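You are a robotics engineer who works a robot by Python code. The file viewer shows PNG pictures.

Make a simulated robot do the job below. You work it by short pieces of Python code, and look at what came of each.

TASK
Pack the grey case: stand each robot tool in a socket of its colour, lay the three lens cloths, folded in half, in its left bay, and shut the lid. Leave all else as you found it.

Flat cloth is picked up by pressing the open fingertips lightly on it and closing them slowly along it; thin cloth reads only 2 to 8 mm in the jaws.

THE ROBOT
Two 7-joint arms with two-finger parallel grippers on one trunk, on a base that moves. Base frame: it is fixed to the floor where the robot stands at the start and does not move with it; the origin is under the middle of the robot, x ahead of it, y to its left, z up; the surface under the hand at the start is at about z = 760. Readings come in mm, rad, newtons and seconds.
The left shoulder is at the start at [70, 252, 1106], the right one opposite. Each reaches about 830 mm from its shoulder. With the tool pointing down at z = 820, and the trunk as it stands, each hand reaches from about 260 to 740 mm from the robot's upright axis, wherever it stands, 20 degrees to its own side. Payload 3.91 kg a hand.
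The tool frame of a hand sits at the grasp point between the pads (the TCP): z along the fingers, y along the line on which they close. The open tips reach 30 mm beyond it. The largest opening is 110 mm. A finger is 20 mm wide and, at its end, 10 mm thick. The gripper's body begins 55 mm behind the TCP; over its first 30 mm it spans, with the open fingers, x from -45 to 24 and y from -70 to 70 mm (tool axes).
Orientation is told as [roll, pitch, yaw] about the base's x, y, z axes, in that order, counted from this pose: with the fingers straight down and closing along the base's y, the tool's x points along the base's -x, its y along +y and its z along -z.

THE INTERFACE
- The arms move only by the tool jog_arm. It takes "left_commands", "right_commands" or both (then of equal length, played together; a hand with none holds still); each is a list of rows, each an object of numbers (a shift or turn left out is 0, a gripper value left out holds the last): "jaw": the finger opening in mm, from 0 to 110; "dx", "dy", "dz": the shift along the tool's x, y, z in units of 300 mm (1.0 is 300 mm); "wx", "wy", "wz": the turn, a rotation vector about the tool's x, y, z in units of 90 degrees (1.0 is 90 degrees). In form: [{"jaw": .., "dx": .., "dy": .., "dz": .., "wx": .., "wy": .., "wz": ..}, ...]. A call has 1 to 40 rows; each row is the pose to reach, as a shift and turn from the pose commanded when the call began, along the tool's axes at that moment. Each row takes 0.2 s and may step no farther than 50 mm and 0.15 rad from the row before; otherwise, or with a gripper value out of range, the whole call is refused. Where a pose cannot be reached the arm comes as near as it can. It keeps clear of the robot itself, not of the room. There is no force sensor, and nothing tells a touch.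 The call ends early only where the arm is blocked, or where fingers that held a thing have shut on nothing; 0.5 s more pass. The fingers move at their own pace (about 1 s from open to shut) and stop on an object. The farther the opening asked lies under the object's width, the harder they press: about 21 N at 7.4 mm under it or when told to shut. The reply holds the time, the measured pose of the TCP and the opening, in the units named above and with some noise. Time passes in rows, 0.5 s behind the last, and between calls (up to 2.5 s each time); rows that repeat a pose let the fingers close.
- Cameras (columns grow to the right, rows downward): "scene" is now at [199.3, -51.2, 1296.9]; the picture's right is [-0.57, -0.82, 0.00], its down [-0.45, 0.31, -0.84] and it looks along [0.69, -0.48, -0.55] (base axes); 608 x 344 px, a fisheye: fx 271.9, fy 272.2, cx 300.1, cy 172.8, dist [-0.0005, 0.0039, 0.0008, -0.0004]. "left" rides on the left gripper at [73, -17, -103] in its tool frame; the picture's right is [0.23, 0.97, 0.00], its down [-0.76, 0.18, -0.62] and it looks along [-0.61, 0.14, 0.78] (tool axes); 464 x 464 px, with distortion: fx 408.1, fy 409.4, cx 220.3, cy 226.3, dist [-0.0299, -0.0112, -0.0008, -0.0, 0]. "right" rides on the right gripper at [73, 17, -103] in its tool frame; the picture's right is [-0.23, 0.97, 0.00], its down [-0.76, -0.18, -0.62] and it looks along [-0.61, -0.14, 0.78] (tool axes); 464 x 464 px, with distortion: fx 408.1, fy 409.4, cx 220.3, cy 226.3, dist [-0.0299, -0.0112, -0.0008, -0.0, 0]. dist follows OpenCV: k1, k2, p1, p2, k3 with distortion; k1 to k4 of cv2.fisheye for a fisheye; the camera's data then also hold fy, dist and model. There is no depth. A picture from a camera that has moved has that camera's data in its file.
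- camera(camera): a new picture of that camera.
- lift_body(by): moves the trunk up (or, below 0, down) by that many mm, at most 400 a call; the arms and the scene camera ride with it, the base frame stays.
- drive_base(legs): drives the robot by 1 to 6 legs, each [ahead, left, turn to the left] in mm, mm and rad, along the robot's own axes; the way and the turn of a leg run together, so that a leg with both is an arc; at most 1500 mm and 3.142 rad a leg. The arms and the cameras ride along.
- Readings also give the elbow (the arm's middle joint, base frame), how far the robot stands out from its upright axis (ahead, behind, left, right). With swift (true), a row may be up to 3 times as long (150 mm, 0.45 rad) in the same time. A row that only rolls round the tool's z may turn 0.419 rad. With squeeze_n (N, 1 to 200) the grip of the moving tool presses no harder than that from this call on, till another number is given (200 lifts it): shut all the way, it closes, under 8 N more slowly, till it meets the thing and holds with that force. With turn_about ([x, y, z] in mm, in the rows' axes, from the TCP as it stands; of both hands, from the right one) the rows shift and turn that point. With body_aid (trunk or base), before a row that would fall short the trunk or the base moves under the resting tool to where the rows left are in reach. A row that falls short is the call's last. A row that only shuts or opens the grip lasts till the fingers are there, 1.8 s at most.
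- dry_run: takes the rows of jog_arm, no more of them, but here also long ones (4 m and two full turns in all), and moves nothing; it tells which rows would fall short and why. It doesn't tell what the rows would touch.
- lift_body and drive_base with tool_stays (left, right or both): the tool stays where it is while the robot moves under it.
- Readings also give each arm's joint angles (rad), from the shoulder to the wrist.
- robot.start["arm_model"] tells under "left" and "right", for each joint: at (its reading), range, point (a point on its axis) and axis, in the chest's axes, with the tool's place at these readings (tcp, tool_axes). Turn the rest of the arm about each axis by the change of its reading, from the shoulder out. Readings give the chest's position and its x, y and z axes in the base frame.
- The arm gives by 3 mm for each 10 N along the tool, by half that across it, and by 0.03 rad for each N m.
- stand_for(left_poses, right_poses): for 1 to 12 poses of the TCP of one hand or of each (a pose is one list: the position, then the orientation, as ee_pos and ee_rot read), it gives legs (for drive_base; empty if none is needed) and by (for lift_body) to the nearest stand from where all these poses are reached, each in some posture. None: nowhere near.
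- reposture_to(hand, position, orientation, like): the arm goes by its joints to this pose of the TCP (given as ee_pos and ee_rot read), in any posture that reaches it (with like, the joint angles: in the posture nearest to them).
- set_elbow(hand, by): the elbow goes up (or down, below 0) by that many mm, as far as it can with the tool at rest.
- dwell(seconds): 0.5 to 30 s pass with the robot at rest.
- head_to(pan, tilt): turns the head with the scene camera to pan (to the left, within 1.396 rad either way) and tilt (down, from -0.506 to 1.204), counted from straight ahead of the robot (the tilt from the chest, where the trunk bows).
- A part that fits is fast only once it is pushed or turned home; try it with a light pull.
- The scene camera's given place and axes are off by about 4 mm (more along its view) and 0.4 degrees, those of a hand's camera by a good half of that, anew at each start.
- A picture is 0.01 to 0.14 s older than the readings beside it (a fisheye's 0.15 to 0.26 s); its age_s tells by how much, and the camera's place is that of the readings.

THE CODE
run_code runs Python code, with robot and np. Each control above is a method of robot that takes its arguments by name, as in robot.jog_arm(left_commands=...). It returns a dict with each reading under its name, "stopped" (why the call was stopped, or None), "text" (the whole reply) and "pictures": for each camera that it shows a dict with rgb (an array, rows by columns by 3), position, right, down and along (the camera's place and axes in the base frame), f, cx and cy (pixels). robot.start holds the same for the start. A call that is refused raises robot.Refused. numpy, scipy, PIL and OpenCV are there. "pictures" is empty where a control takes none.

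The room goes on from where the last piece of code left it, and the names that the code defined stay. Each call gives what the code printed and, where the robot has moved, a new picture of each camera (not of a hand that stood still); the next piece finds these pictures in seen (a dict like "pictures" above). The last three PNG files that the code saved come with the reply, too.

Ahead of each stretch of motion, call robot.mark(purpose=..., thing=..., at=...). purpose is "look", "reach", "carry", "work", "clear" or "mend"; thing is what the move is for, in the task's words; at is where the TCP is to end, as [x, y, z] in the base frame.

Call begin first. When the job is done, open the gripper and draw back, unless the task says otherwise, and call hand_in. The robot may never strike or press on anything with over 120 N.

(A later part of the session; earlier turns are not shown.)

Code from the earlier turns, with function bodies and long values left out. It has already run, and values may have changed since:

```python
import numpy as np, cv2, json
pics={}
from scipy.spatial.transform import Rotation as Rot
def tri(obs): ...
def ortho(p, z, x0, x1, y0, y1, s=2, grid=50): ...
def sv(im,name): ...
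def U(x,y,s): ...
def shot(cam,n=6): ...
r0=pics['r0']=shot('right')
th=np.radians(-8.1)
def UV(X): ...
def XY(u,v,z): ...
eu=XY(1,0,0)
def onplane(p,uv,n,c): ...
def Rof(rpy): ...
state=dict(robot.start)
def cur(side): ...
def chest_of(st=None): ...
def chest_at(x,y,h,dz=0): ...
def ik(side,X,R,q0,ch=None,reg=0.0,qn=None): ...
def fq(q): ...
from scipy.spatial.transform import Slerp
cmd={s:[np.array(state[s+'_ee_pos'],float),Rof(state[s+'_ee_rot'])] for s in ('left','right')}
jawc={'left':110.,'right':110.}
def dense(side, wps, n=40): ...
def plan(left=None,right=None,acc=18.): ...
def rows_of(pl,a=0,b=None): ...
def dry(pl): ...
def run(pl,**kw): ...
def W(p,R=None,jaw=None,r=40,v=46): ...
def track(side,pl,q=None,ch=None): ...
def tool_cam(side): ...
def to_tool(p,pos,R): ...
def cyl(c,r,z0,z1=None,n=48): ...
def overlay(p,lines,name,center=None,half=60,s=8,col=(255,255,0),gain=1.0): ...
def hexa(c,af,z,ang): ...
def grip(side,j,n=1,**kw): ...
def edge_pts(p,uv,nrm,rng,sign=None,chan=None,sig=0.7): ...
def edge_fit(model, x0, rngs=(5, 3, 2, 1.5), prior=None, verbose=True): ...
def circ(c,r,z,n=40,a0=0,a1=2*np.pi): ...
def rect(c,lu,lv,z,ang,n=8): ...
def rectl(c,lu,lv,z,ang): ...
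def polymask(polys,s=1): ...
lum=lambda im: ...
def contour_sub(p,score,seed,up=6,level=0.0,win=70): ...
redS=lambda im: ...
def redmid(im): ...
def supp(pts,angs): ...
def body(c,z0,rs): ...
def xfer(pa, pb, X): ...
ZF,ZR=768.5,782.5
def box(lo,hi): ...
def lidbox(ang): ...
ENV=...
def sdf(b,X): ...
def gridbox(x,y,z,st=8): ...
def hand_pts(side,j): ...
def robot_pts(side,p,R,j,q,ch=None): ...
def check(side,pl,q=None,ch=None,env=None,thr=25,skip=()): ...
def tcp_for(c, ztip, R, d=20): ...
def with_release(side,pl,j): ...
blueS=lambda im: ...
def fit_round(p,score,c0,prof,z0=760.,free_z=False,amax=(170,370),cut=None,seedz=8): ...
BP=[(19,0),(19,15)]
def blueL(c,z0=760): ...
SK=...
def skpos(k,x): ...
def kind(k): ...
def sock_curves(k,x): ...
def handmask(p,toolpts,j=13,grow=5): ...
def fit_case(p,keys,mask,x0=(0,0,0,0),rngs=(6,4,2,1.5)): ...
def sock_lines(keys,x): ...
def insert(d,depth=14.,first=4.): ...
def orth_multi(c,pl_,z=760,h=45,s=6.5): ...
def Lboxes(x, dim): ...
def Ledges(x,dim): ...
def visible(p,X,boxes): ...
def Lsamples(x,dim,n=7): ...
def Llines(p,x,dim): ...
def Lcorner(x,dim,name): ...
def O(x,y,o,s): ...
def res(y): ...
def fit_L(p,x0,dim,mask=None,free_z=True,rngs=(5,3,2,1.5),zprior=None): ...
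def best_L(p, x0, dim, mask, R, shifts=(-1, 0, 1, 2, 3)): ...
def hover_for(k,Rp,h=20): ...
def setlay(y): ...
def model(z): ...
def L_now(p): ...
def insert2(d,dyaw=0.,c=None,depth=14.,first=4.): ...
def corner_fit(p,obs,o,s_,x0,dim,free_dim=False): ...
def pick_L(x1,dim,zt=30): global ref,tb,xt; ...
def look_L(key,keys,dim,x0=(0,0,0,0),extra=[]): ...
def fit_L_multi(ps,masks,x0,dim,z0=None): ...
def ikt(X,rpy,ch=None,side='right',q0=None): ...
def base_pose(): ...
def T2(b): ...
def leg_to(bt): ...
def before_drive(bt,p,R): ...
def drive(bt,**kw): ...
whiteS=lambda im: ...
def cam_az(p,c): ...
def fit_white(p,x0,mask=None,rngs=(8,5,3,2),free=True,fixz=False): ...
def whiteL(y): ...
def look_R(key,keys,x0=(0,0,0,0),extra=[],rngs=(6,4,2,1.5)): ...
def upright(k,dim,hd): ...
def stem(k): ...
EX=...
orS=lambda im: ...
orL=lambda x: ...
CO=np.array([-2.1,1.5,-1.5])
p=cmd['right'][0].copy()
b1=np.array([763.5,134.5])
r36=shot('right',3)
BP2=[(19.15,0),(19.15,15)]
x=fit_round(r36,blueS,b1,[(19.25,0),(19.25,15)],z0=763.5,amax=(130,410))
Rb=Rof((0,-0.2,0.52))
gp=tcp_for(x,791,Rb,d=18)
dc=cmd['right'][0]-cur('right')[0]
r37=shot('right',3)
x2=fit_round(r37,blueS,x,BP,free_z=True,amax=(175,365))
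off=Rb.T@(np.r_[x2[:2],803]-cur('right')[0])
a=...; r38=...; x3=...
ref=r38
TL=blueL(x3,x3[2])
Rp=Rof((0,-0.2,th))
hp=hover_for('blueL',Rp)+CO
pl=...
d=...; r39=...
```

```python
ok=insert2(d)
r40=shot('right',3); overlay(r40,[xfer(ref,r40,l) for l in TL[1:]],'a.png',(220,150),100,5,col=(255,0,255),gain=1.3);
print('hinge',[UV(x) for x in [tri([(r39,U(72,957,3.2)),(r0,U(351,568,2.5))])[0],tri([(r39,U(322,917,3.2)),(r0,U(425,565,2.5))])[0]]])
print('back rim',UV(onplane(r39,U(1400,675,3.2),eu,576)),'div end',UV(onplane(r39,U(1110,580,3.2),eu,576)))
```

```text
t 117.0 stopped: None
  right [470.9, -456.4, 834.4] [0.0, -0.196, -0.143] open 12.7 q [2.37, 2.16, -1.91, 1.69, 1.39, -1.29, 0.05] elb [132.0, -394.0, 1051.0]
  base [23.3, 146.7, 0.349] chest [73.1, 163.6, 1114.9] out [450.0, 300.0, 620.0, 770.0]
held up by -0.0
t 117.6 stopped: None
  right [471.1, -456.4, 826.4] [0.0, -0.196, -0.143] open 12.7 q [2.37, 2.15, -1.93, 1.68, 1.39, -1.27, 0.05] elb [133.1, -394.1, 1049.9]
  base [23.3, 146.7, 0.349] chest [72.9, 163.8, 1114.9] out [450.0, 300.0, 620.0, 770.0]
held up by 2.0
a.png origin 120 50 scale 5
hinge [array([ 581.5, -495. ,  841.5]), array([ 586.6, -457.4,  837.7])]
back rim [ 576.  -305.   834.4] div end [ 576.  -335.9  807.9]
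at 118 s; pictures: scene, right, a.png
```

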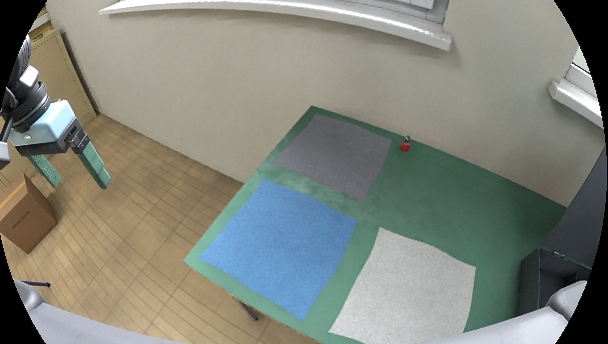

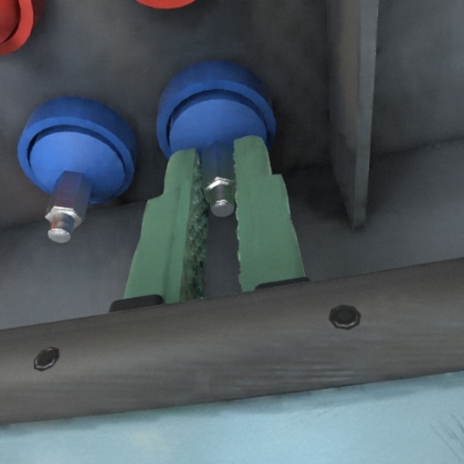

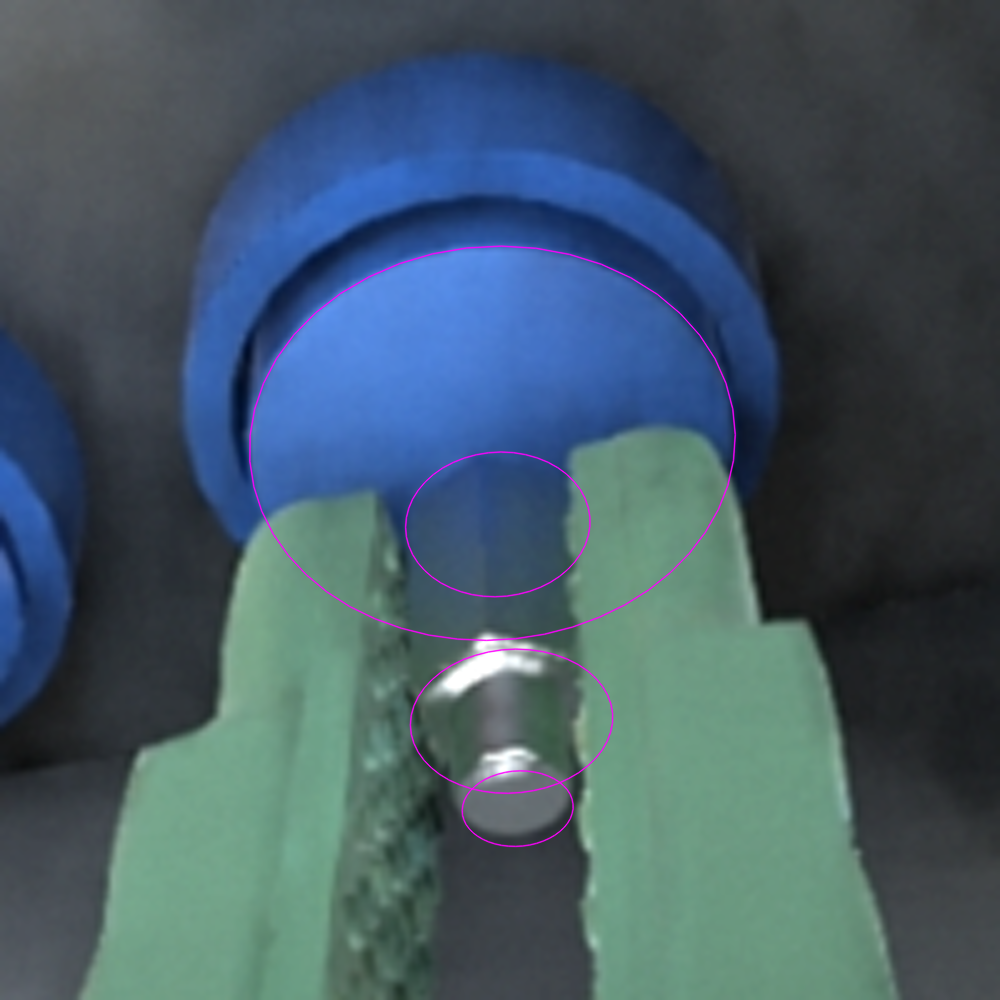

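```python
p=cmd['right'][0].copy()
robot.mark(purpose="clear", thing="blue robot tool", at=p.tolist())
grip('right',28)
rd1=np.array([823.5,112.5]); Rb=Rof((0,-0.28,0.25)); gp=tcp_for(rd1,790,Rb,d=18)
robot.mark(purpose="reach", thing="far red robot tool", at=gp.tolist())
pl=plan(right=[W(p+[-10,3,76],r=35),W([505,-110,902],Rof((0,-0.24,0.1)),jaw=34,r=110),W(gp+[-26,-8,62],Rb,r=25),W(gp+[-9,-2,44],Rb)])
check('right',pl,thr=30)
if dry(pl): run(pl)
r41=shot('right',3)
RP=list(zip([12.8,13,13.1,13,11.9,10.6],[0,3,8,14,19,23.]))
x=fit_round(r41,redmid,rd1,RP,z0=762,free_z=True,amax=(150,390))
redL=lambda x,z: cyl(x,13,z,z+15)+cyl(x,7,z+23,z+44)+cyl(x,3.7,z+52)
overlay(r41,redL(x,x[2]),'a.png',np.r_[rd1,785],70,8,col=(255,0,255));
```

```text
t 118.2 stopped: None
  right [471.1, -456.0, 825.3] [0.0, -0.197, -0.142] open 27.9 q [2.37, 2.15, -1.94, 1.68, 1.39, -1.26, 0.06] elb [133.1, -394.1, 1049.9]
  base [23.4, 146.7, 0.349] chest [73.1, 163.7, 1114.9] out [450.0, 300.0, 620.0, 770.0]
right end q [2.08, 0.48, -1.82, 0.88, 1.59, -1.14, 0.52] elbow [ 509.3  -83.2 1097.9] margin 0.16 err 0.0 close: {('finger', 'div'): (20, 0)}
20 rows; dry: every row is in reach
t 122.7 stopped: None
  right [804.7, 108.4, 861.3] [-0.003, -0.274, 0.25] open 33.8 q [2.08, 0.48, -1.8, 0.88, 1.57, -1.15, 0.52] elb [509.0, -83.1, 1095.1]
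  base [23.3, 146.7, 0.349] chest [73.2, 163.7, 1114.4] out [750.0, 300.0, 620.0, 450.0]
fit [821.85, 111.18, 765.77] rms 0.42
a.png origin 146 36 scale 8
at 123 s; pictures: scene, right, a.png
```

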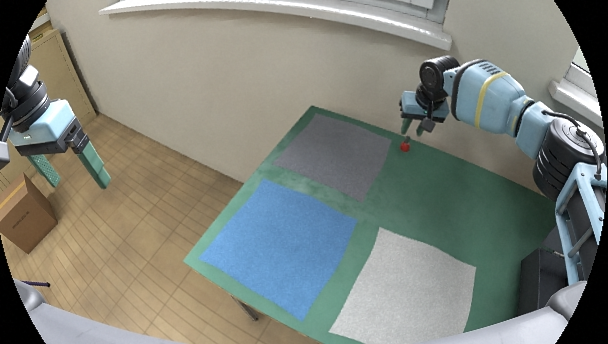

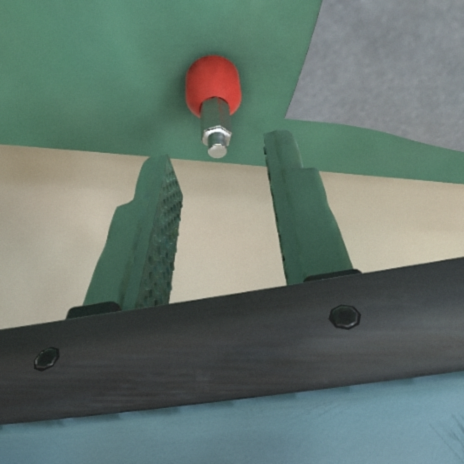

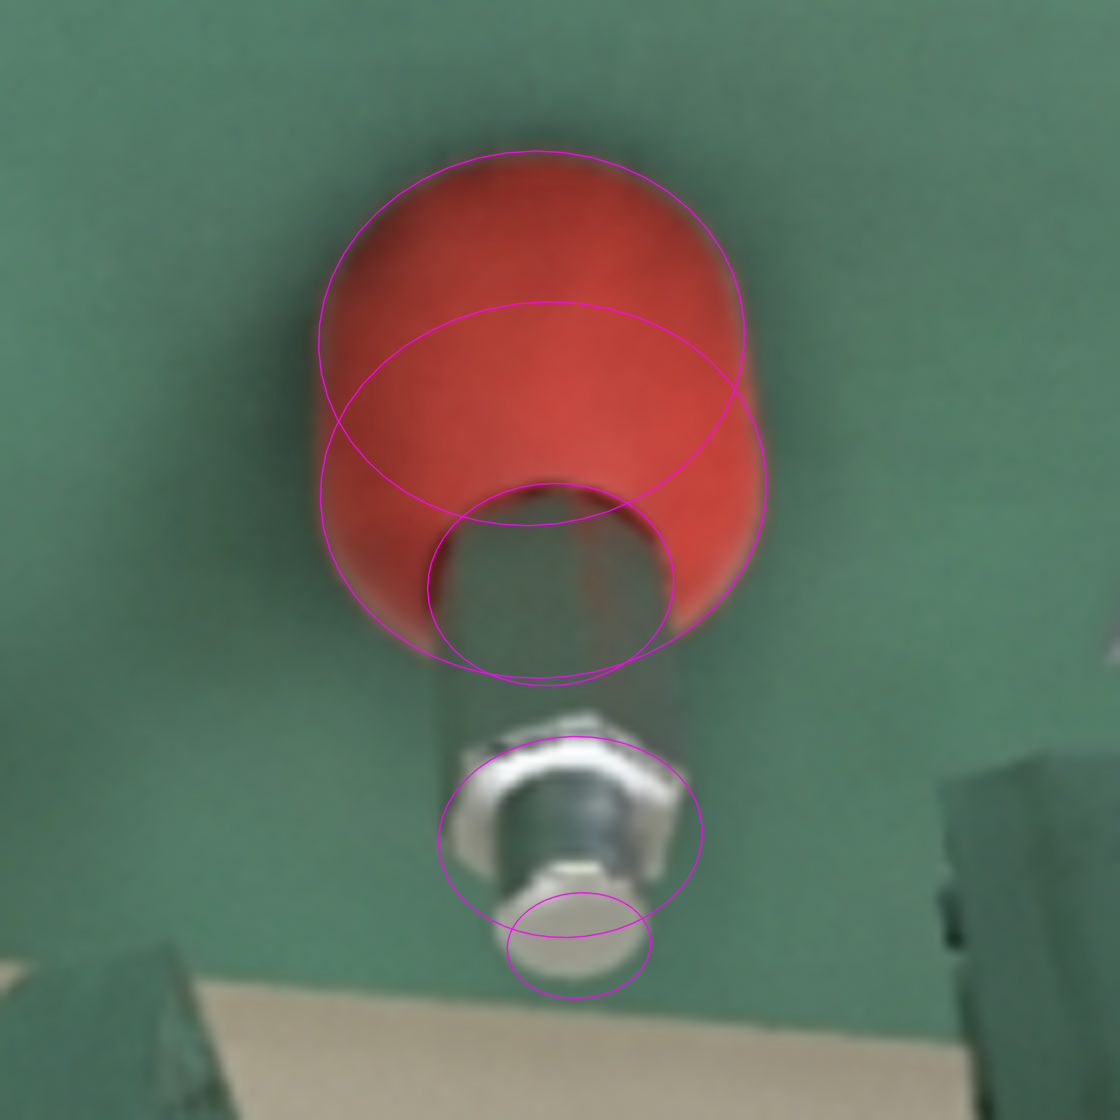

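```python
x=fit_round(r41,redmid,rd1,RP,z0=763.8,amax=(150,390))
Rb=Rof((0,-0.28,-0.05)); gp=tcp_for(x,792,Rb,d=18); dc=cmd['right'][0]-cur('right')[0]; print(dc)
pl=plan(right=[W(gp+dc+[-1,0,32],Rb,r=8,v=22),W(gp+dc,v=16)]); check('right',pl); dry(pl); run(pl)
r42=shot('right',3)
x2=fit_round(r42,redmid,x,RP,free_z=True,amax=(165,375))
off=Rb.T@(np.r_[x2[:2],803]-cur('right')[0]); print(off)
a=overlay(r42,redL(x2,x2[2]),None,np.r_[x[:2],790],90,5,col=(255,0,255))
if np.abs(off[:2]).max()<3.5:
    grip('right',0,squeeze_n=20)
    r43=shot('right',3); z0=0.5*(x2[2]+763)
    x3=np.r_[fit_round(r43,redmid,x2,RP,z0=z0,amax=(205,340),cut=130),z0]
    a=np.hstack([a,overlay(r43,redL(x3,z0),None,np.r_[x[:2],790],90,5,col=(255,0,255))])
sv(a,'a.png')
```

```text
fit [823.01, 111.29] rms 0.43
[1.8 0.  1.5]
right end q [2.0, 0.36, -1.82, 0.68, 1.55, -1.13, 0.77] elbow [ 507.3  -43.7 1071.2] margin 0.64 err 0.0 close: {}
8 rows; dry: every row is in reach
t 124.6 stopped: None
  right [814.7, 111.2, 820.9] [0.002, -0.272, -0.049] open 33.8 q [1.99, 0.37, -1.79, 0.68, 1.52, -1.14, 0.76] elb [507.0, -44.9, 1068.9]
  base [23.3, 146.7, 0.349] chest [73.2, 163.7, 1114.4] out [760.0, 300.0, 620.0, 410.0]
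fit [822.22, 111.16, 764.53] rms 0.19
[-2.3  0.3 19.3]
t 125.4 stopped: None
  right [814.7, 111.3, 820.9] [0.002, -0.272, -0.049] open 12.7 q [1.99, 0.37, -1.79, 0.68, 1.52, -1.14, 0.76] elb [507.0, -44.9, 1068.9]
  base [23.3, 146.7, 0.349] chest [73.2, 163.7, 1114.4] out [760.0, 300.0, 620.0, 410.0]
fit [822.65, 110.77] rms 0.11
at 125 s; pictures: scene, right, a.png
```

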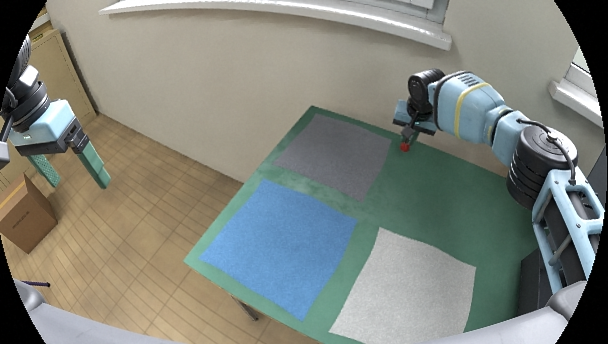

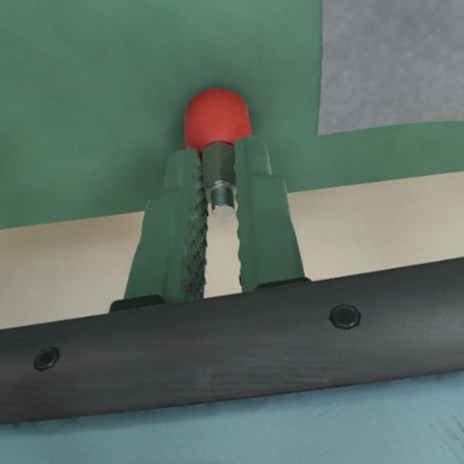

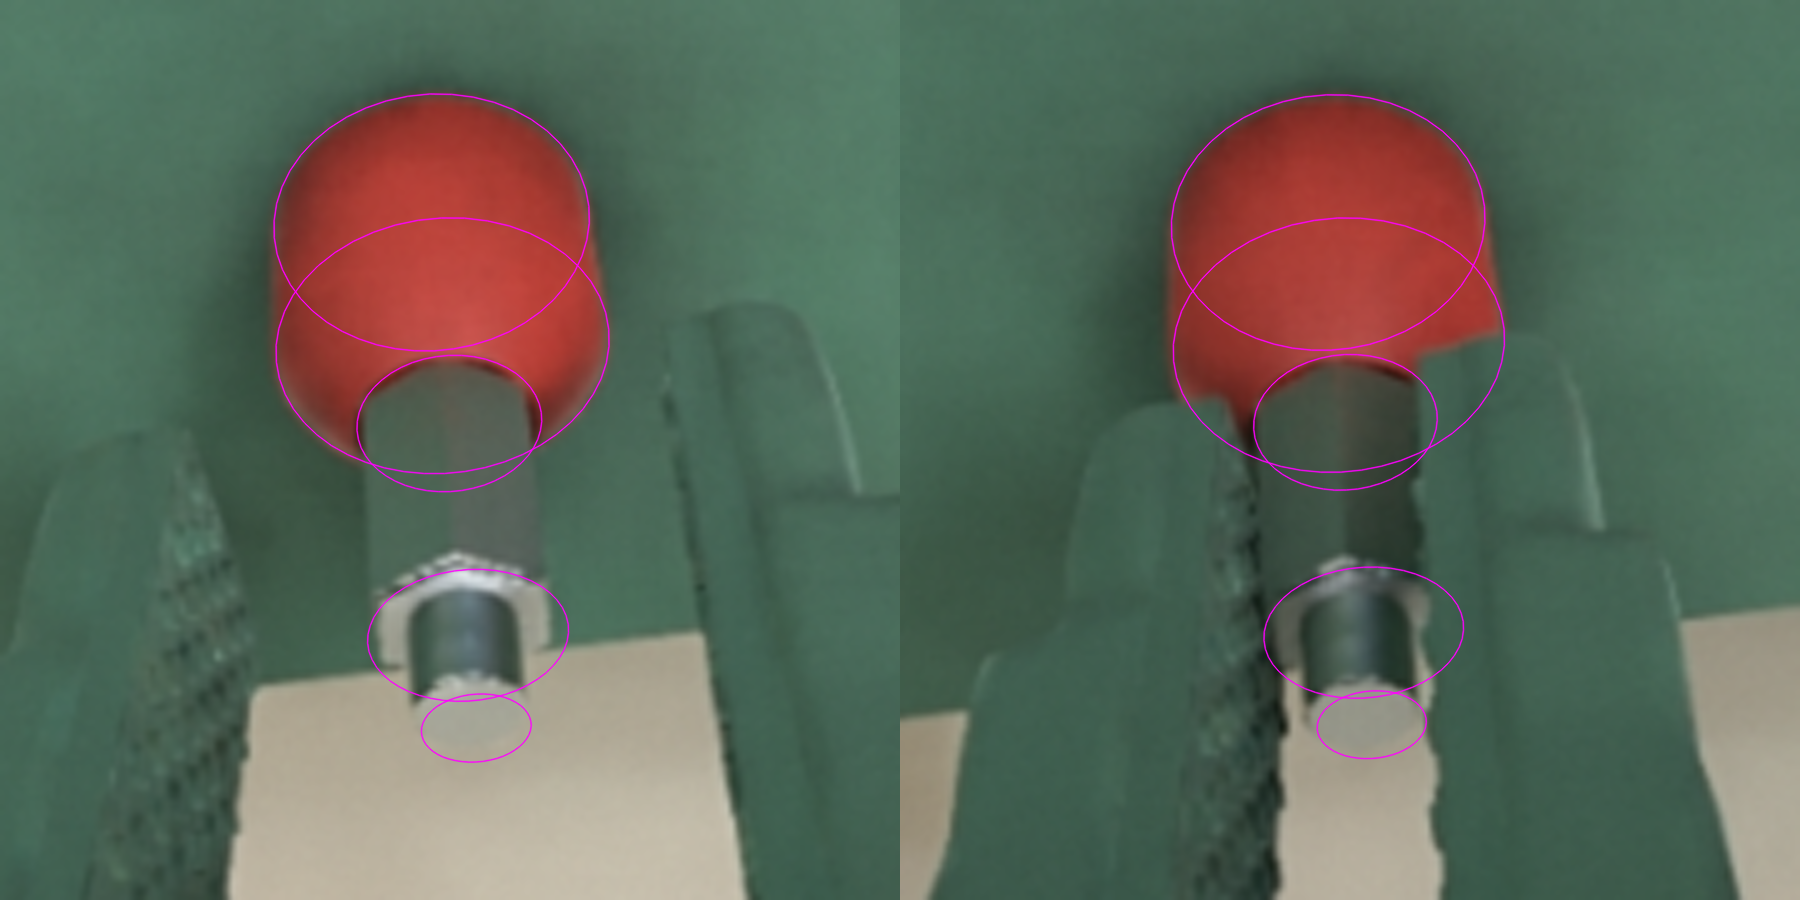

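```python
x3=np.r_[fit_round(r43,redmid,x2,RP,z0=763.2,amax=(205,340),cut=130),763.2]
ref=r43; tb=x3.copy(); TL=redL(x3,x3[2]); CO=np.array([-1.3,1.1,-1.1])
Rp=Rof((0,-0.28,th)); hp=hover_for('redL',Rp)+CO
robot.mark(purpose="carry", thing="red robot tool to a red socket", at=(hp-[0,0,34]).tolist())
pl=plan(right=[W(cmd['right'][0]+[-10,-3,55],r=25),W([510,-120,924],Rof((0,-0.28,-0.08)),r=120),W(hp+[8,16,60],Rp,r=30),W(hp,Rp)])
check('right',pl,thr=30)
EX.append(stem('blueL'))
if dry(pl):
    run(pl)
    r44,xc,c,d=look_R('redL',['orange','redR','blueR','redL','blueL'],x0=np.r_[CO,0],extra=EX)
```

```text
fit [823.03, 110.69] rms 0.13
tool in hand [ 7.9 -0.2 57.8]
right end q [2.43, 2.44, -1.79, 1.93, 1.33, -1.39, -0.01] elbow [  49.7 -364.6 1018.7] margin 0.11 err 0.0 close: {}
20 rows; dry: every row is in reach
t 129.9 stopped: None
  right [399.1, -447.5, 859.2] [0.0, -0.279, -0.14] open 12.7 q [2.45, 2.45, -1.79, 1.93, 1.32, -1.41, -0.02] elb [50.2, -363.0, 1013.0]
  base [23.3, 146.7, 0.349] chest [73.1, 163.7, 1114.5] out [450.0, 300.0, 620.0, 740.0]
n 170 med res 0.11
case [-1.225, 0.483, -1.062, -0.004]
tool [ 407.6 -448.7  801.4] shift [  1.3   0.2 -20. ]
a.png origin 0 0 scale 3.2
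at 130 s; pictures: scene, right, a.png
```

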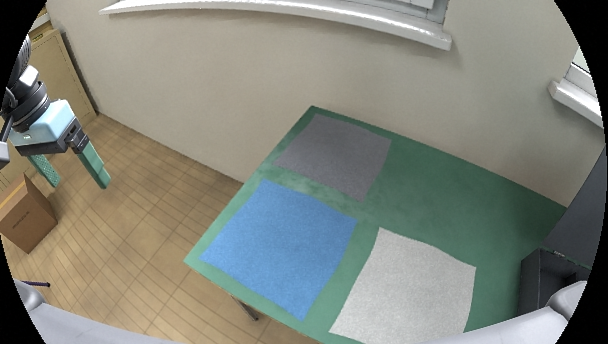

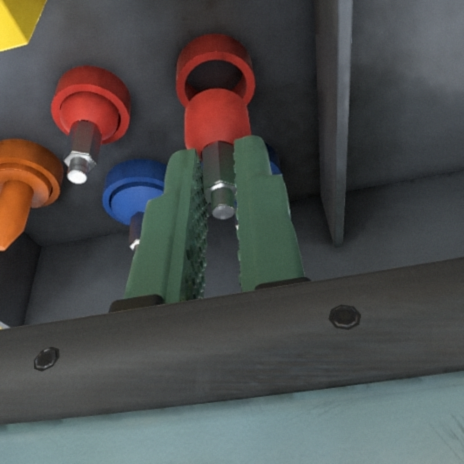

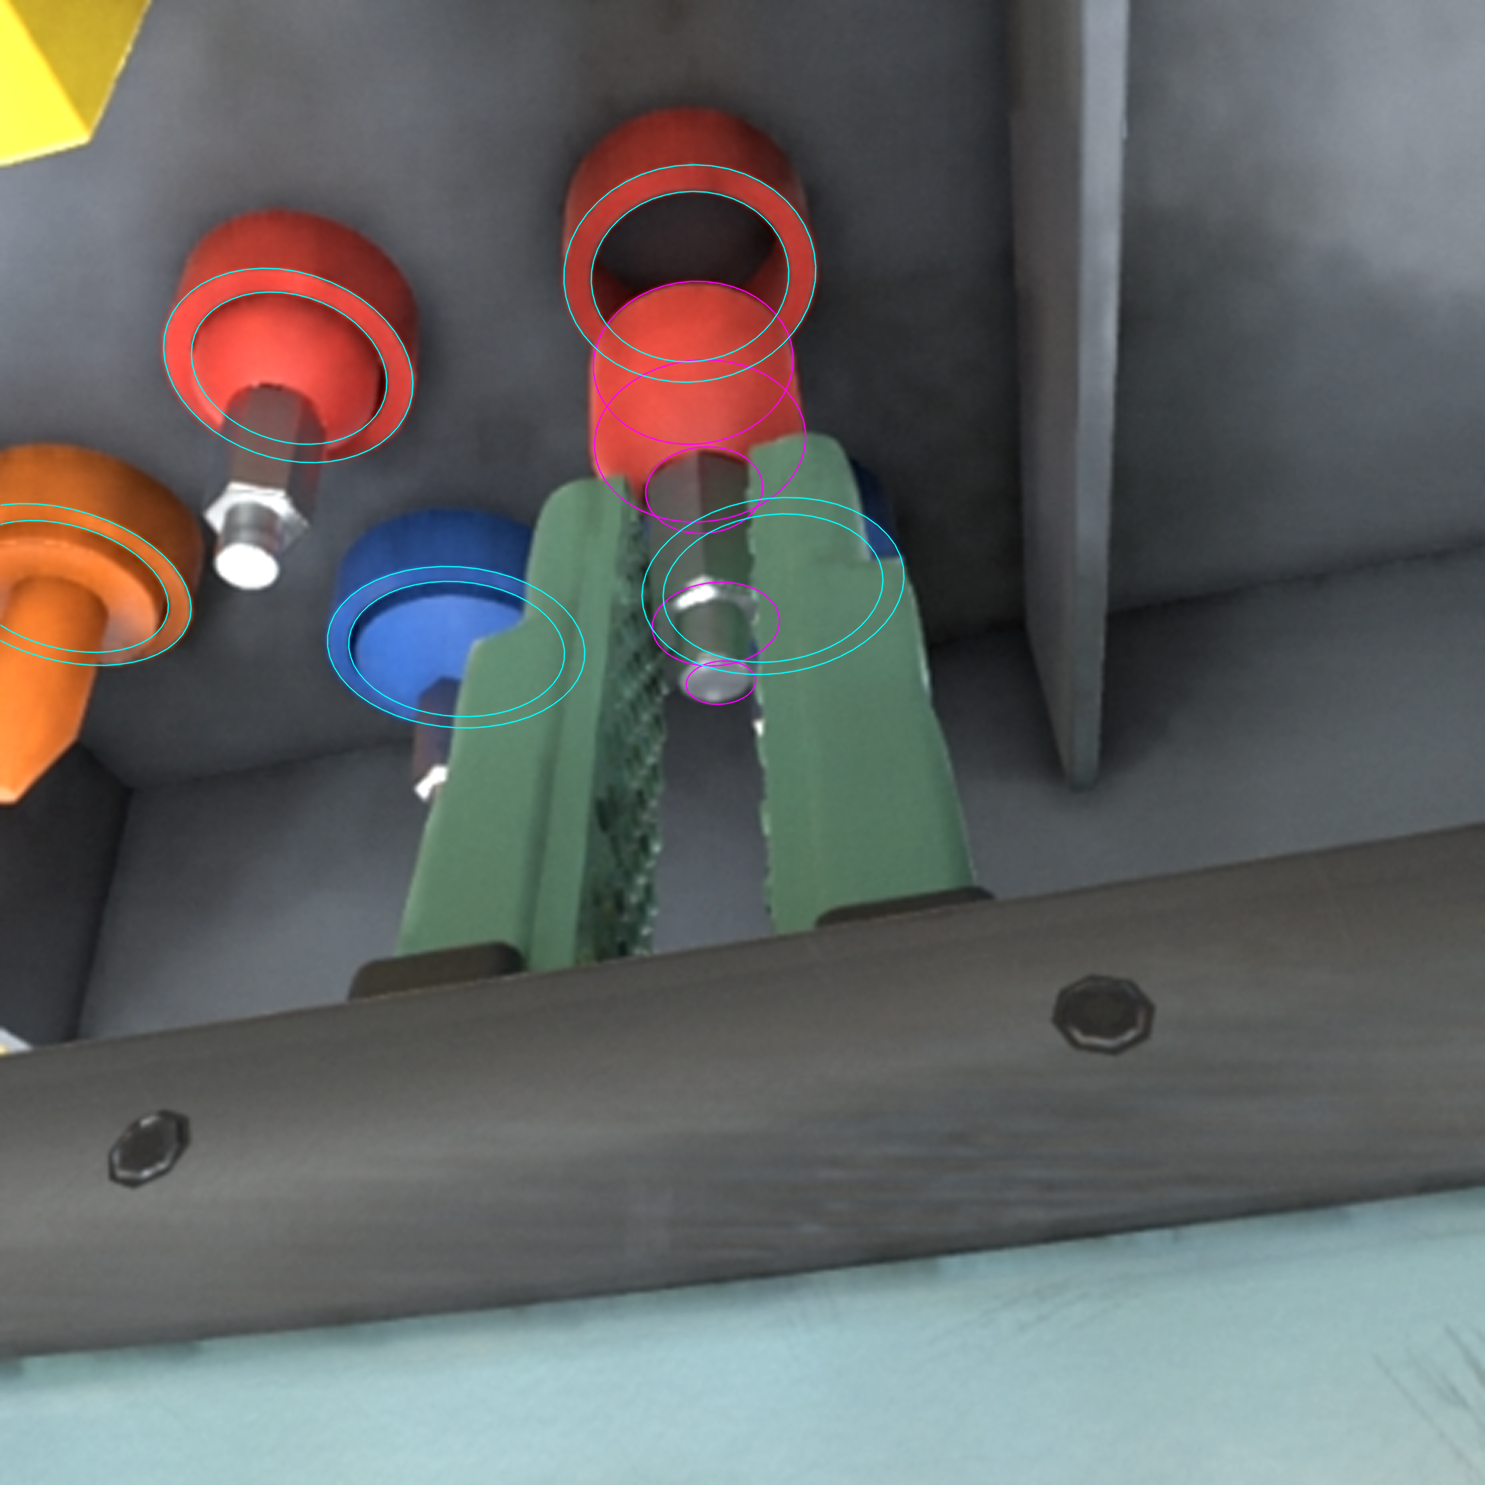

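```python
ok=insert2(d)
r45=shot('right',3); overlay(r45,[xfer(ref,r45,l) for l in TL[1:]],'a.png',(220,150),100,5,col=(255,0,255),gain=1.2);
def ortho_uv(p,z,u0,u1,v0,v1,s=2,grid=50):
    q=dict(p); q['position']=UV(p['position'])
    for k in ('right','down','along'): q[k]=UV(p[k])
    return ortho(q,z,u0,u1,v0,v1,s,grid)
s4=pics['s4']=shot('scene',6)
sv(ortho_uv(s4,761,220,900,-200,600,1.8),'b.png')
```

```text
t 131.2 stopped: None
  right [400.8, -447.1, 835.4] [0.0, -0.277, -0.14] open 12.7 q [2.46, 2.45, -1.86, 1.91, 1.29, -1.35, -0.02] elb [51.0, -362.0, 1008.9]
  base [23.3, 146.7, 0.349] chest [73.2, 163.7, 1114.5] out [450.0, 300.0, 620.0, 740.0]
held up by 0.2
t 132.1 stopped: None
  right [400.5, -447.0, 825.9] [0.0, -0.279, -0.138] open 12.7 q [2.48, 2.46, -1.88, 1.9, 1.27, -1.34, -0.03] elb [51.1, -360.0, 1002.9]
  base [23.3, 146.7, 0.349] chest [73.3, 163.6, 1113.9] out [450.0, 300.0, 620.0, 740.0]
held up by 0.7
a.png origin 120 50 scale 5
at 132 s; pictures: scene, right, a.png, b.png
```

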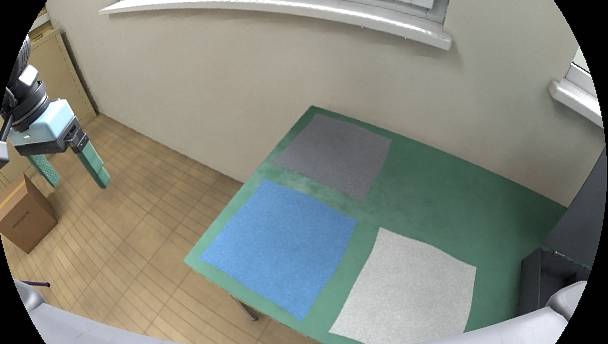

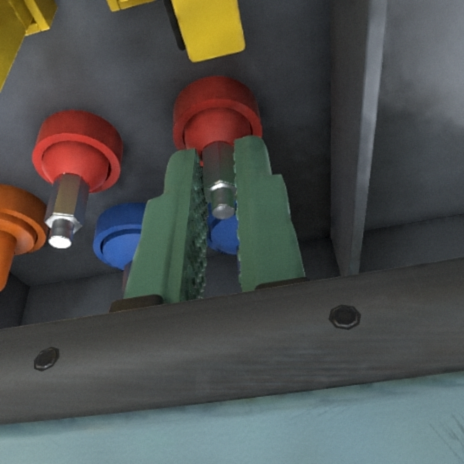

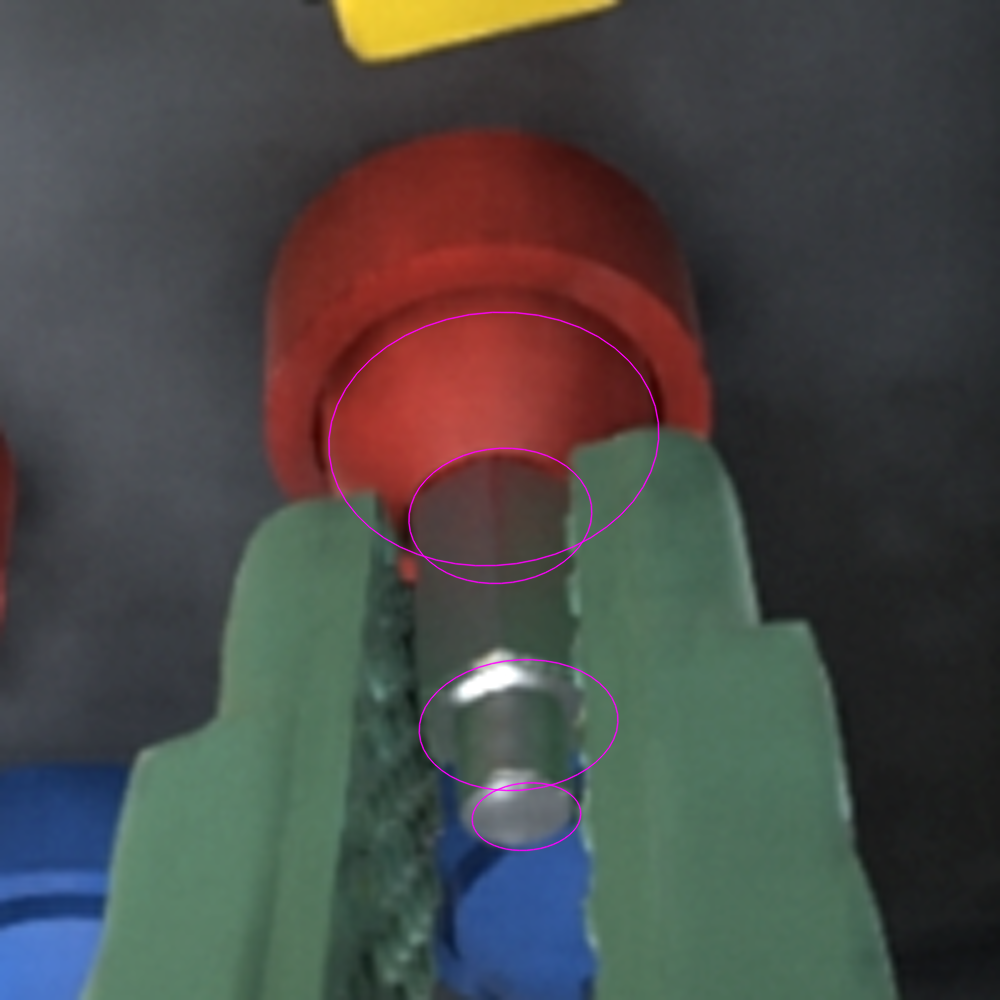

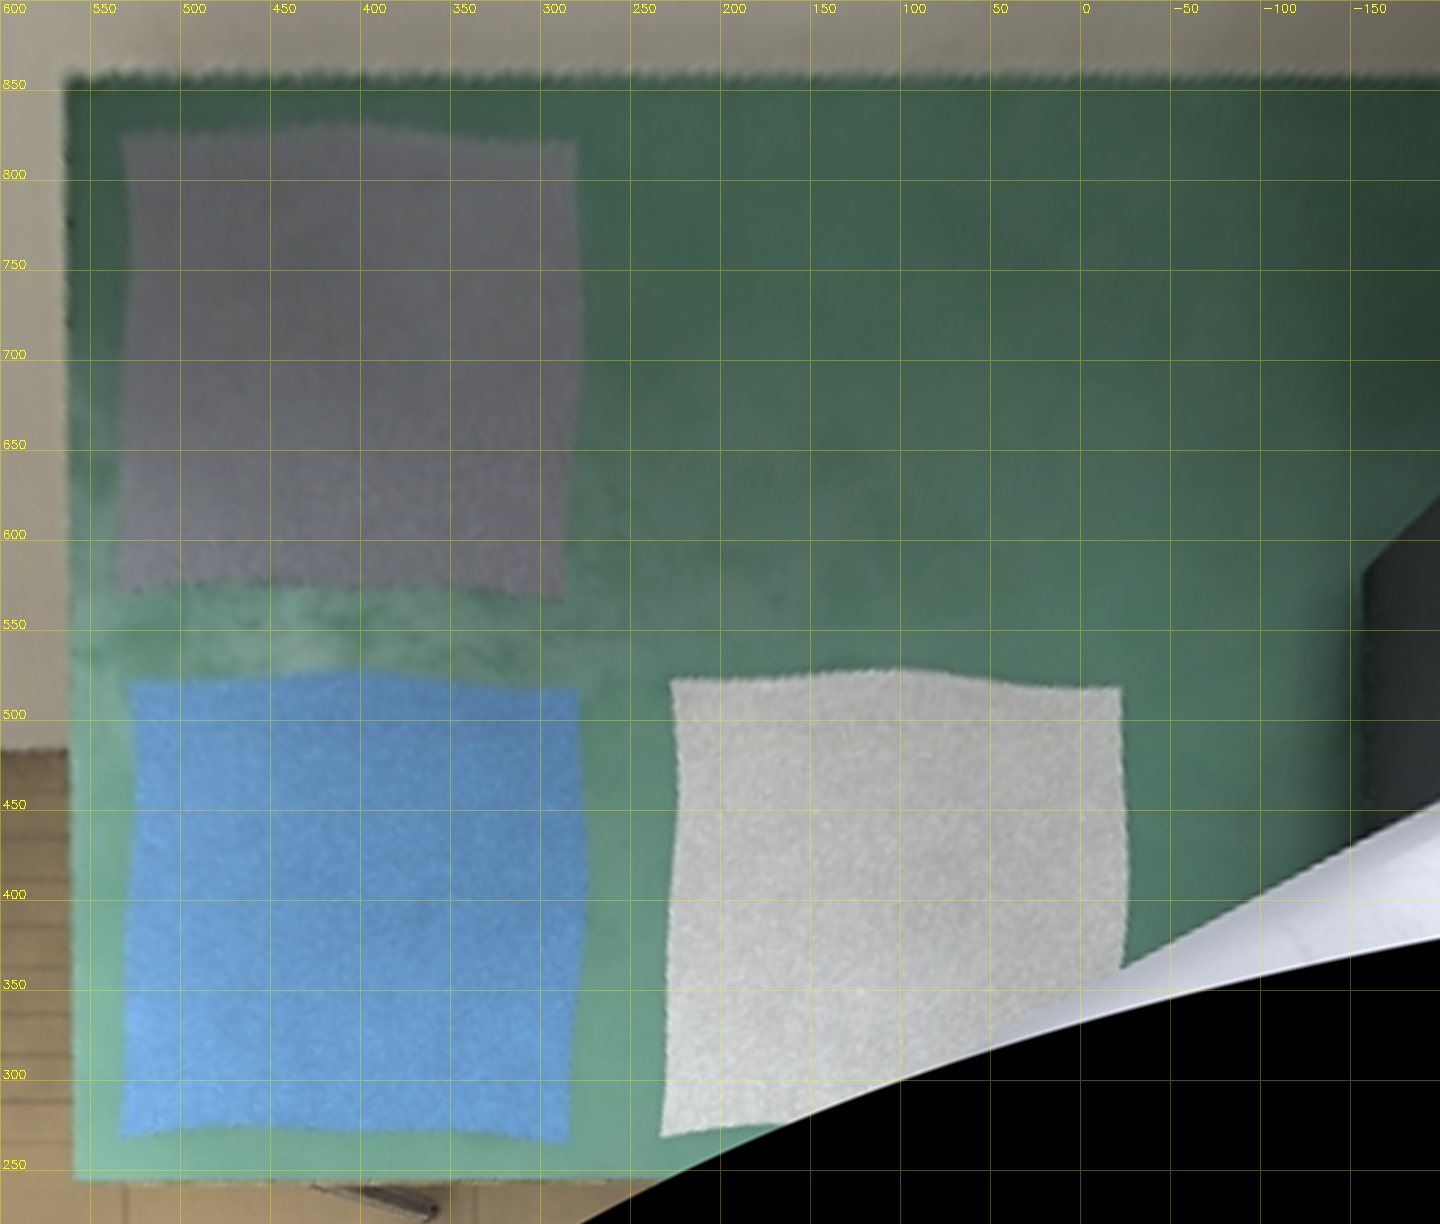

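```python
import time
def stand(ub,vb,psi): return np.r_[XY(ub,vb,0)[:2],th+psi]
QL=np.array([2.2,0.6,-1.55,1.9,-1.3,1.65,-1.9]); QR=np.array([1.95,0.6,-1.65,1.9,1.45,-1.45,1.3])
def armcaps(side,p,R,q,ch):
    o=robot_pts(side,p,R,20,q,ch); X=[];rr=[]
    for k,(P_,r_) in o.items():
        if k in('finger','body','cam'): P_=P_[::3]
        X.append(P_); rr.append(np.full(len(P_),r_))
    return np.vstack(X),np.concatenate(rr)
from scipy.spatial.distance import cdist
def evalpair(B,PL,PR,yawL,yawR,dz=0,pitL=0,pitR=0,full=False):
    ch=chest_at(*B,dz); RL=Rof((0,pitL,yawL)); RR=Rof((0,pitR,yawR))
    ql,el,ell,ml=ik('left',PL,RL,QL,ch); qr,er,elr,mr=ik('right',PR,RR,QR,ch)
    if el>1 or er>1: return -1,None
    a,ra=armcaps('left',PL,RL,ql,ch); b,rb=armcaps('right',PR,RR,qr,ch)
    dm=(cdist(a,b)-ra[:,None]-rb[None]).min()
    de=min(min((sdf(ENV['lid'],a)-ra).min(),(sdf(ENV['lid'],b)-rb).min()),99)
    if full: print('L',fq(ql),ell,'R',fq(qr),elr,'gap',round(dm),'lid',round(de))
    return min(ml,mr),(round(dm),round(de))
t0=time.time()
sets={'whiteLF':[((492,95,790),(302,99,790)),((492,95,960),(302,99,960))],
      'bayLF':[((526,-195,900),(336,-195,900)),((526,-310,800),(336,-310,800))],
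      'whiteRF':[((302,99,790),(492,95,790)),((302,99,960),(492,95,960))],
      'bayRF':[((336,-195,900),(526,-195,900)),((336,-310,800),(526,-310,800))],
      'blueLF':[((490,395,790),(300,400,790)),((490,395,960),(300,400,960))]}
res={}
for ub in (0,60):
  for vb in (-150,-50,50,150):
    for psi in (-0.7,-0.45,-0.2,0.05,0.3,0.55):
        B=stand(ub,vb,psi); row_=[]
        for n,S in sets.items():
            m=min(evalpair(B,XY(*a),XY(*b),th,th)[0] for a,b in S); row_.append(m)
        if max(row_)>0.05: print(ub,vb,psi,dict((n,round(m,2)) for n,m in zip(sets,row_) if m>0.03))
print(time.time()-t0)
```

```text
0 -150 -0.7 {'bayLF': np.float64(0.06)}
0 -150 -0.45 {'bayLF': np.float64(0.31)}
0 -150 -0.2 {'bayLF': np.float64(0.34), 'bayRF': np.float64(0.34)}
0 -150 0.05 {'bayRF': np.float64(0.09)}
0 -150 0.3 {'whiteLF': np.float64(0.2), 'whiteRF': np.float64(0.2)}
0 -150 0.55 {'whiteLF': np.float64(0.36), 'whiteRF': np.float64(0.37)}
0 -50 -0.7 {'bayLF': np.float64(0.33)}
0 -50 -0.45 {'bayLF': np.float64(0.43), 'bayRF': np.float64(0.26)}
0 -50 -0.2 {'bayRF': np.float64(0.06)}
0 -50 0.05 {'whiteLF': np.float64(0.22), 'whiteRF': np.float64(0.05)}
0 -50 0.3 {'whiteLF': np.float64(0.36), 'whiteRF': np.float64(0.27)}
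0 -50 0.55 {'whiteLF': np.float64(0.17), 'whiteRF': np.float64(0.36)}
0 50 -0.7 {'bayLF': np.float64(0.46)}
0 50 -0.45 {'whiteLF': np.float64(0.04), 'bayRF': np.float64(0.05)}
0 50 -0.2 {'whiteLF': np.float64(0.27)}
0 50 0.05 {'whiteLF': np.float64(0.37), 'whiteRF': np.float64(0.23)}
0 50 0.3 {'whiteLF': np.float64(0.21), 'whiteRF': np.float64(0.37)}
0 50 0.55 {'whiteRF': np.float64(0.23), 'blueLF': np.float64(0.21)}
0 150 -0.7 {'whiteLF': np.float64(0.11)}
0 150 -0.45 {'whiteLF': np.float64(0.35), 'whiteRF': np.float64(0.09)}
0 150 -0.2 {'whiteLF': np.float64(0.35), 'whiteRF': np.float64(0.3)}
0 150 0.05 {'whiteLF': np.float64(0.14), 'whiteRF': np.float64(0.37)}
0 150 0.3 {'whiteRF': np.float64(0.15), 'blueLF': np.float64(0.2)}
0 150 0.55 {'blueLF': np.float64(0.36)}
60 -150 -0.7 {'bayLF': np.float64(0.12)}
60 -150 -0.45 {'bayLF': np.float64(0.33)}
60 -150 -0.2 {'bayLF': np.float64(0.15), 'bayRF': np.float64(0.22)}
60 -150 0.3 {'whiteLF': np.float64(0.12)}
60 -150 0.55 {'whiteLF': np.float64(0.36), 'whiteRF': np.float64(0.21)}
60 -50 -0.7 {'bayLF': np.float64(0.41), 'bayRF': np.float64(0.05)}
60 -50 -0.45 {'bayLF': np.float64(0.3), 'bayRF': np.float64(0.29)}
60 -50 0.05 {'whiteLF': np.float64(0.15)}
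60 -50 0.3 {'whiteLF': np.float64(0.36), 'whiteRF': np.float64(0.07)}
60 -50 0.55 {'whiteLF': np.float64(0.27), 'whiteRF': np.float64(0.27)}
60 50 -0.7 {'bayLF': np.float64(0.46), 'bayRF': np.float64(0.25)}
60 50 -0.2 {'whiteLF': np.float64(0.22)}
60 50 0.05 {'whiteLF': np.float64(0.3), 'whiteRF': np.float64(0.08)}
60 50 0.3 {'whiteLF': np.float64(0.12), 'whiteRF': np.float64(0.26)}
60 50 0.55 {'whiteRF': np.float64(0.25), 'blueLF': np.float64(0.13)}
60 150 -0.7 {'whiteLF': np.float64(0.15)}
60 150 -0.45 {'whiteLF': np.float64(0.35)}
60 150 -0.2 {'whiteLF': np.float64(0.19), 'whiteRF': np.float64(0.2)}
60 150 0.05 {'whiteRF': np.float64(0.32)}
60 150 0.3 {'whiteRF': np.float64(0.13), 'blueLF': np.float64(0.12)}
60 150 0.55 {'blueLF': np.float64(0.36)}
6.583385705947876
at 132 s; pictures: none, as the robot has not moved
```

```python
def show(n,B,S,yl=th,yr=th,pl_=0,pr_=0):
    print(n,B)
    for a,b in S: print('   ',round(evalpair(stand(*B),XY(*a),XY(*b),yl,yr,pitL=pl_,pitR=pr_,full=True)[0],2))
show('bayLF',(0,20,-0.62),sets['bayLF']); show('bayLF',(40,50,-0.7),sets['bayLF'])
show('bayRF',(40,0,-0.55),sets['bayRF']); show('bayRF',(0,-130,-0.25),sets['bayRF'])
show('whiteLF',(0,50,0.0),sets['whiteLF']); show('whiteRF',(0,150,0.05),sets['whiteRF'])
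show('blueLF',(0,100,0.62),sets['blueLF'])
g1=[((602,402,790),(792,398,790)),((602,402,950),(792,398,950))]
show('greyRF',(50,200,0.6),g1,pl_=-0.25,pr_=-0.25)
g2=[((697,495,790),(697,305,790)),((697,495,950),(697,305,950))]
show('grey v',(60,230,0.12),g2,yl=th+np.pi/2,yr=th+np.pi/2,pl_=-0.15,pr_=-0.15)
show('grey v',(100,200,0.2),g2,yl=th+np.pi/2,yr=th+np.pi/2,pl_=0,pr_=0)
show('grey v',(130,180,0.3),g2,yl=th+np.pi/2,yr=th+np.pi/2,pl_=0,pr_=0)
print(state['left_joint angles'],state['right_joint angles'])
```

```text
bayLF (0, 20, -0.62)
L [2.12, 0.49, -1.67, 1.56, -1.54, 1.49, -1.46] [ 540.7   36.8 1114.8] R [2.05, 0.2, -1.59, 1.88, 1.54, -1.55, 1.06] [  95.3 -466.7 1096.3] gap 33 lid 44
    0.45
L [1.93, 0.07, -1.71, 0.91, -1.6, 1.37, -1.67] [ 461.3  -79.3 1053.3] R [1.92, 0.43, -1.72, 1.79, 1.37, -1.39, 0.76] [  26.9 -506.  1050.1] gap 37 lid 18
    0.47
bayLF (40, 50, -0.7)
L [2.13, 0.52, -1.68, 1.66, -1.54, 1.48, -1.3] [ 587.5   25.5 1117.4] R [2.06, 0.25, -1.6, 1.97, 1.53, -1.55, 1.02] [  86.1 -457.8 1097. ] gap 33 lid 44
    0.46
L [1.94, 0.12, -1.72, 1.03, -1.61, 1.36, -1.51] [ 508.1  -81.  1055.4] R [1.92, 0.47, -1.73, 1.83, 1.37, -1.39, 0.69] [  17.  -486.9 1051.4] gap 37 lid 18
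    0.52
bayRF (40, 0, -0.55)
L [2.16, 0.21, -1.7, 2.04, -1.55, 1.44, -0.77] [ 534.4  -37.6 1130.1] R [2.06, -0.07, -1.59, 1.21, 1.55, -1.55, 0.73] [ 221.5 -413.5 1097.4] gap -23 lid 44
    0.33
L [1.96, -0.1, -1.79, 1.48, -1.68, 1.35, -0.98] [ 465.8 -111.2 1060.2] R [1.91, 0.1, -1.67, 1.13, 1.46, -1.39, 0.5] [ 183.6 -457.9 1046.9] gap -49 lid 18
    0.3
bayRF (0, -130, -0.25)
L [2.15, 0.3, -1.69, 2.15, -1.57, 1.45, -1.04] [ 471.1   17.4 1126. ] R [2.05, -0.02, -1.58, 1.24, 1.55, -1.55, 1.01] [ 271.5 -481.8 1096.7] gap 14 lid 44
    0.36
L [1.96, -0.04, -1.81, 1.69, -1.72, 1.36, -1.13] [ 429.3  -88.4 1060. ] R [1.91, 0.24, -1.67, 1.34, 1.44, -1.4, 0.87] [ 231.6 -559.4 1046.8] gap 1 lid 18
    0.36
whiteLF (0, 50, 0.0)
L [1.93, 0.32, -1.76, 1.61, -1.73, 1.35, -1.81] [ 440.8  318.7 1052.6] R [1.81, 0.07, -1.76, 1.99, 1.24, -1.5, 1.96] [ 359.8 -247.9 1012.8] gap 32 lid 99
    0.47
L [2.2, 0.35, -1.59, 1.68, -1.46, 1.58, -1.81] [ 442.1  327.8 1144.7] R [2.13, 0.06, -1.47, 2.06, 1.66, -1.64, 2.01] [ 372.9 -246.4 1126.6] gap 27 lid 99
    0.37
whiteRF (0, 150, 0.05)
L [1.94, -0.02, -1.86, 1.94, -1.81, 1.36, -1.19] [ 437.4  329.1 1050.1] R [1.88, 0.42, -1.69, 1.69, 1.36, -1.39, 1.35] [ 365.6 -246.3 1040.2] gap 32 lid 99
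    0.39
L [2.27, 0.01, -1.57, 2.01, -1.4, 1.5, -1.2] [ 438.   337.1 1168.1] R [2.15, 0.45, -1.52, 1.76, 1.64, -1.64, 1.37] [ 368.8 -253.6 1127.9] gap 32 lid 99
    0.37
blueLF (0, 100, 0.62)
L [1.9, -0.06, -1.7, 0.97, -1.66, 1.37, -2.71] [ 271.6  459.4 1042.9] R [1.83, 0.04, -1.68, 1.59, 1.31, -1.47, 2.2] [ 471.    71.2 1019.9] gap -59 lid 99
    0.29
L [2.17, -0.03, -1.57, 1.06, -1.5, 1.61, -2.67] [ 272.   473.  1134.7] R [2.13, 0.05, -1.49, 1.66, 1.63, -1.64, 2.24] [ 481.9   74.2 1125.6] gap -67 lid 99
    0.33
greyRF (50, 200, 0.6)
L [1.88, -0.25, -1.72, 0.87, -1.81, 1.16, -2.56] [ 354.1  486.3 1037.7] R [1.89, 0.25, -1.63, 0.6, 1.33, -1.22, 1.02] [ 565.8   91.7 1040.5] gap 31 lid 99
    0.16
L [2.14, -0.2, -1.57, 0.99, -1.65, 1.38, -2.54] [ 358.3  503.6 1126.3] R [2.14, 0.33, -1.59, 0.77, 1.39, -1.48, 1.04] [ 578.4   68.1 1123.1] gap 26 lid 99
    0.2
grey v (60, 230, 0.12)
L [1.94, 0.23, -1.76, 0.82, -1.66, 1.39, -1.07] [ 495.1  510.4 1054. ] R [1.87, -0.03, -1.61, 0.69, 1.56, -1.28, -0.74] [ 481.8    0.3 1036.2] gap 35 lid 99
    0.37
L [2.2, 0.29, -1.73, 0.94, -1.54, 1.62, -1.05] [ 494.8  528.4 1141.6] R [2.11, 0.02, -1.5, 0.83, 1.63, -1.52, -0.65] [ 490.6  -19.4 1117.6] gap 35 lid 99
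    0.39
grey v (100, 200, 0.2)
L [1.93, 0.33, -1.72, 0.98, -1.58, 1.33, -1.1] [ 497.9  537.5 1053.9] R [1.9, 0.04, -1.69, 0.93, 1.5, -1.37, -0.46] [ 538.6  -27.3 1044. ] gap 37 lid 99
    0.44
L [2.19, 0.37, -1.68, 1.08, -1.45, 1.56, -1.07] [ 495.8  551.8 1139.3] R [2.14, 0.08, -1.56, 1.03, 1.61, -1.61, -0.42] [ 545.2  -40.8 1125.5] gap 37 lid 99
    0.39
grey v (130, 180, 0.3)
L [1.93, 0.27, -1.72, 1.0, -1.59, 1.33, -1.13] [ 494.4  531.3 1053.3] R [1.91, 0.2, -1.7, 1.2, 1.47, -1.36, -0.25] [ 591.9  -62.5 1047. ] gap 37 lid 99
    0.6
L [2.19, 0.32, -1.68, 1.1, -1.44, 1.56, -1.1] [ 491.9  545.1 1140. ] R [2.14, 0.23, -1.56, 1.29, 1.62, -1.61, -0.22] [ 597.1  -73.  1125.7] gap 37 lid 99
    0.39
[2.498, 1.213, -1.595, 2.121, -1.251, 1.803, -2.197] [2.482, 2.457, -1.885, 1.899, 1.274, -1.34, -0.031]
at 132 s; pictures: none, as the robot has not moved
```

```python
def check2(pl,ch=None,ql=None,qr=None,thr=25,skip=(('finger','table'),)):
    ch=ch or chest_of(); ql=np.array(state['left_joint angles']) if ql is None else ql; qr=np.array(state['right_joint angles']) if qr is None else qr
    a_=check('left',pl,ql,ch,thr=thr,skip=skip); b_=check('right',pl,qr,ch,thr=thr,skip=skip); g=(1e9,0)
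    for i,((p1,R1,j1),(p2,R2,j2)) in enumerate(zip(pl['left'],pl['right'])):
        ql=ik('left',p1,R1,ql,ch)[0]; qr=ik('right',p2,R2,qr,ch)[0]
        a,ra=armcaps('left',p1,R1,ql,ch); b,rb=armcaps('right',p2,R2,qr,ch)
        g=min(g,(round((cdist(a,b)-ra[:,None]-rb[None]).min()),i))
    print('arm gap',g); return a_,b_
p=cmd['right'][0].copy(); jawc['right']=28
Rc90=Rof((0,0,th+np.pi/2))
PLb=XY(397,489,0); PRb=XY(392.5,299,0)
l0p,l0R=cmd['left']; sl=Slerp([0,1],Rot.from_matrix(np.array([l0R,Rc90])))
def lw(t,**k): return W(l0p+(PLb+[0,0,880]-l0p)*t,sl(t).as_matrix(),**k)
pl=plan(right=[W(p+[-6,2,76],r=35),W([500,-130,905],Rof((0,-0.15,0.4)),jaw=44,r=120),W([490,120,900],Rof((0,0,1.1)),r=80),W(PRb+[0,0,880],Rc90)],
        left=[lw(0.03,jaw=44),lw(0.4),lw(0.8),lw(1)])
check2(pl); dry(pl)
```

```text
left end q [2.18, 0.51, -1.79, 1.73, -1.52, 1.38, -0.85] elbow [ 243.   638.6 1125.8] margin 0.21 err 0.0 close: {}
right end q [2.27, 0.37, -1.87, 1.98, 1.64, -1.29, 0.5] elbow [ 505.7  -47.  1152.9] margin 0.11 err 0.0 close: {('finger', 'div'): (21, 0)}
arm gap (37, 19)
20 rows; dry: every row is in reach
at 132 s; pictures: scene
```

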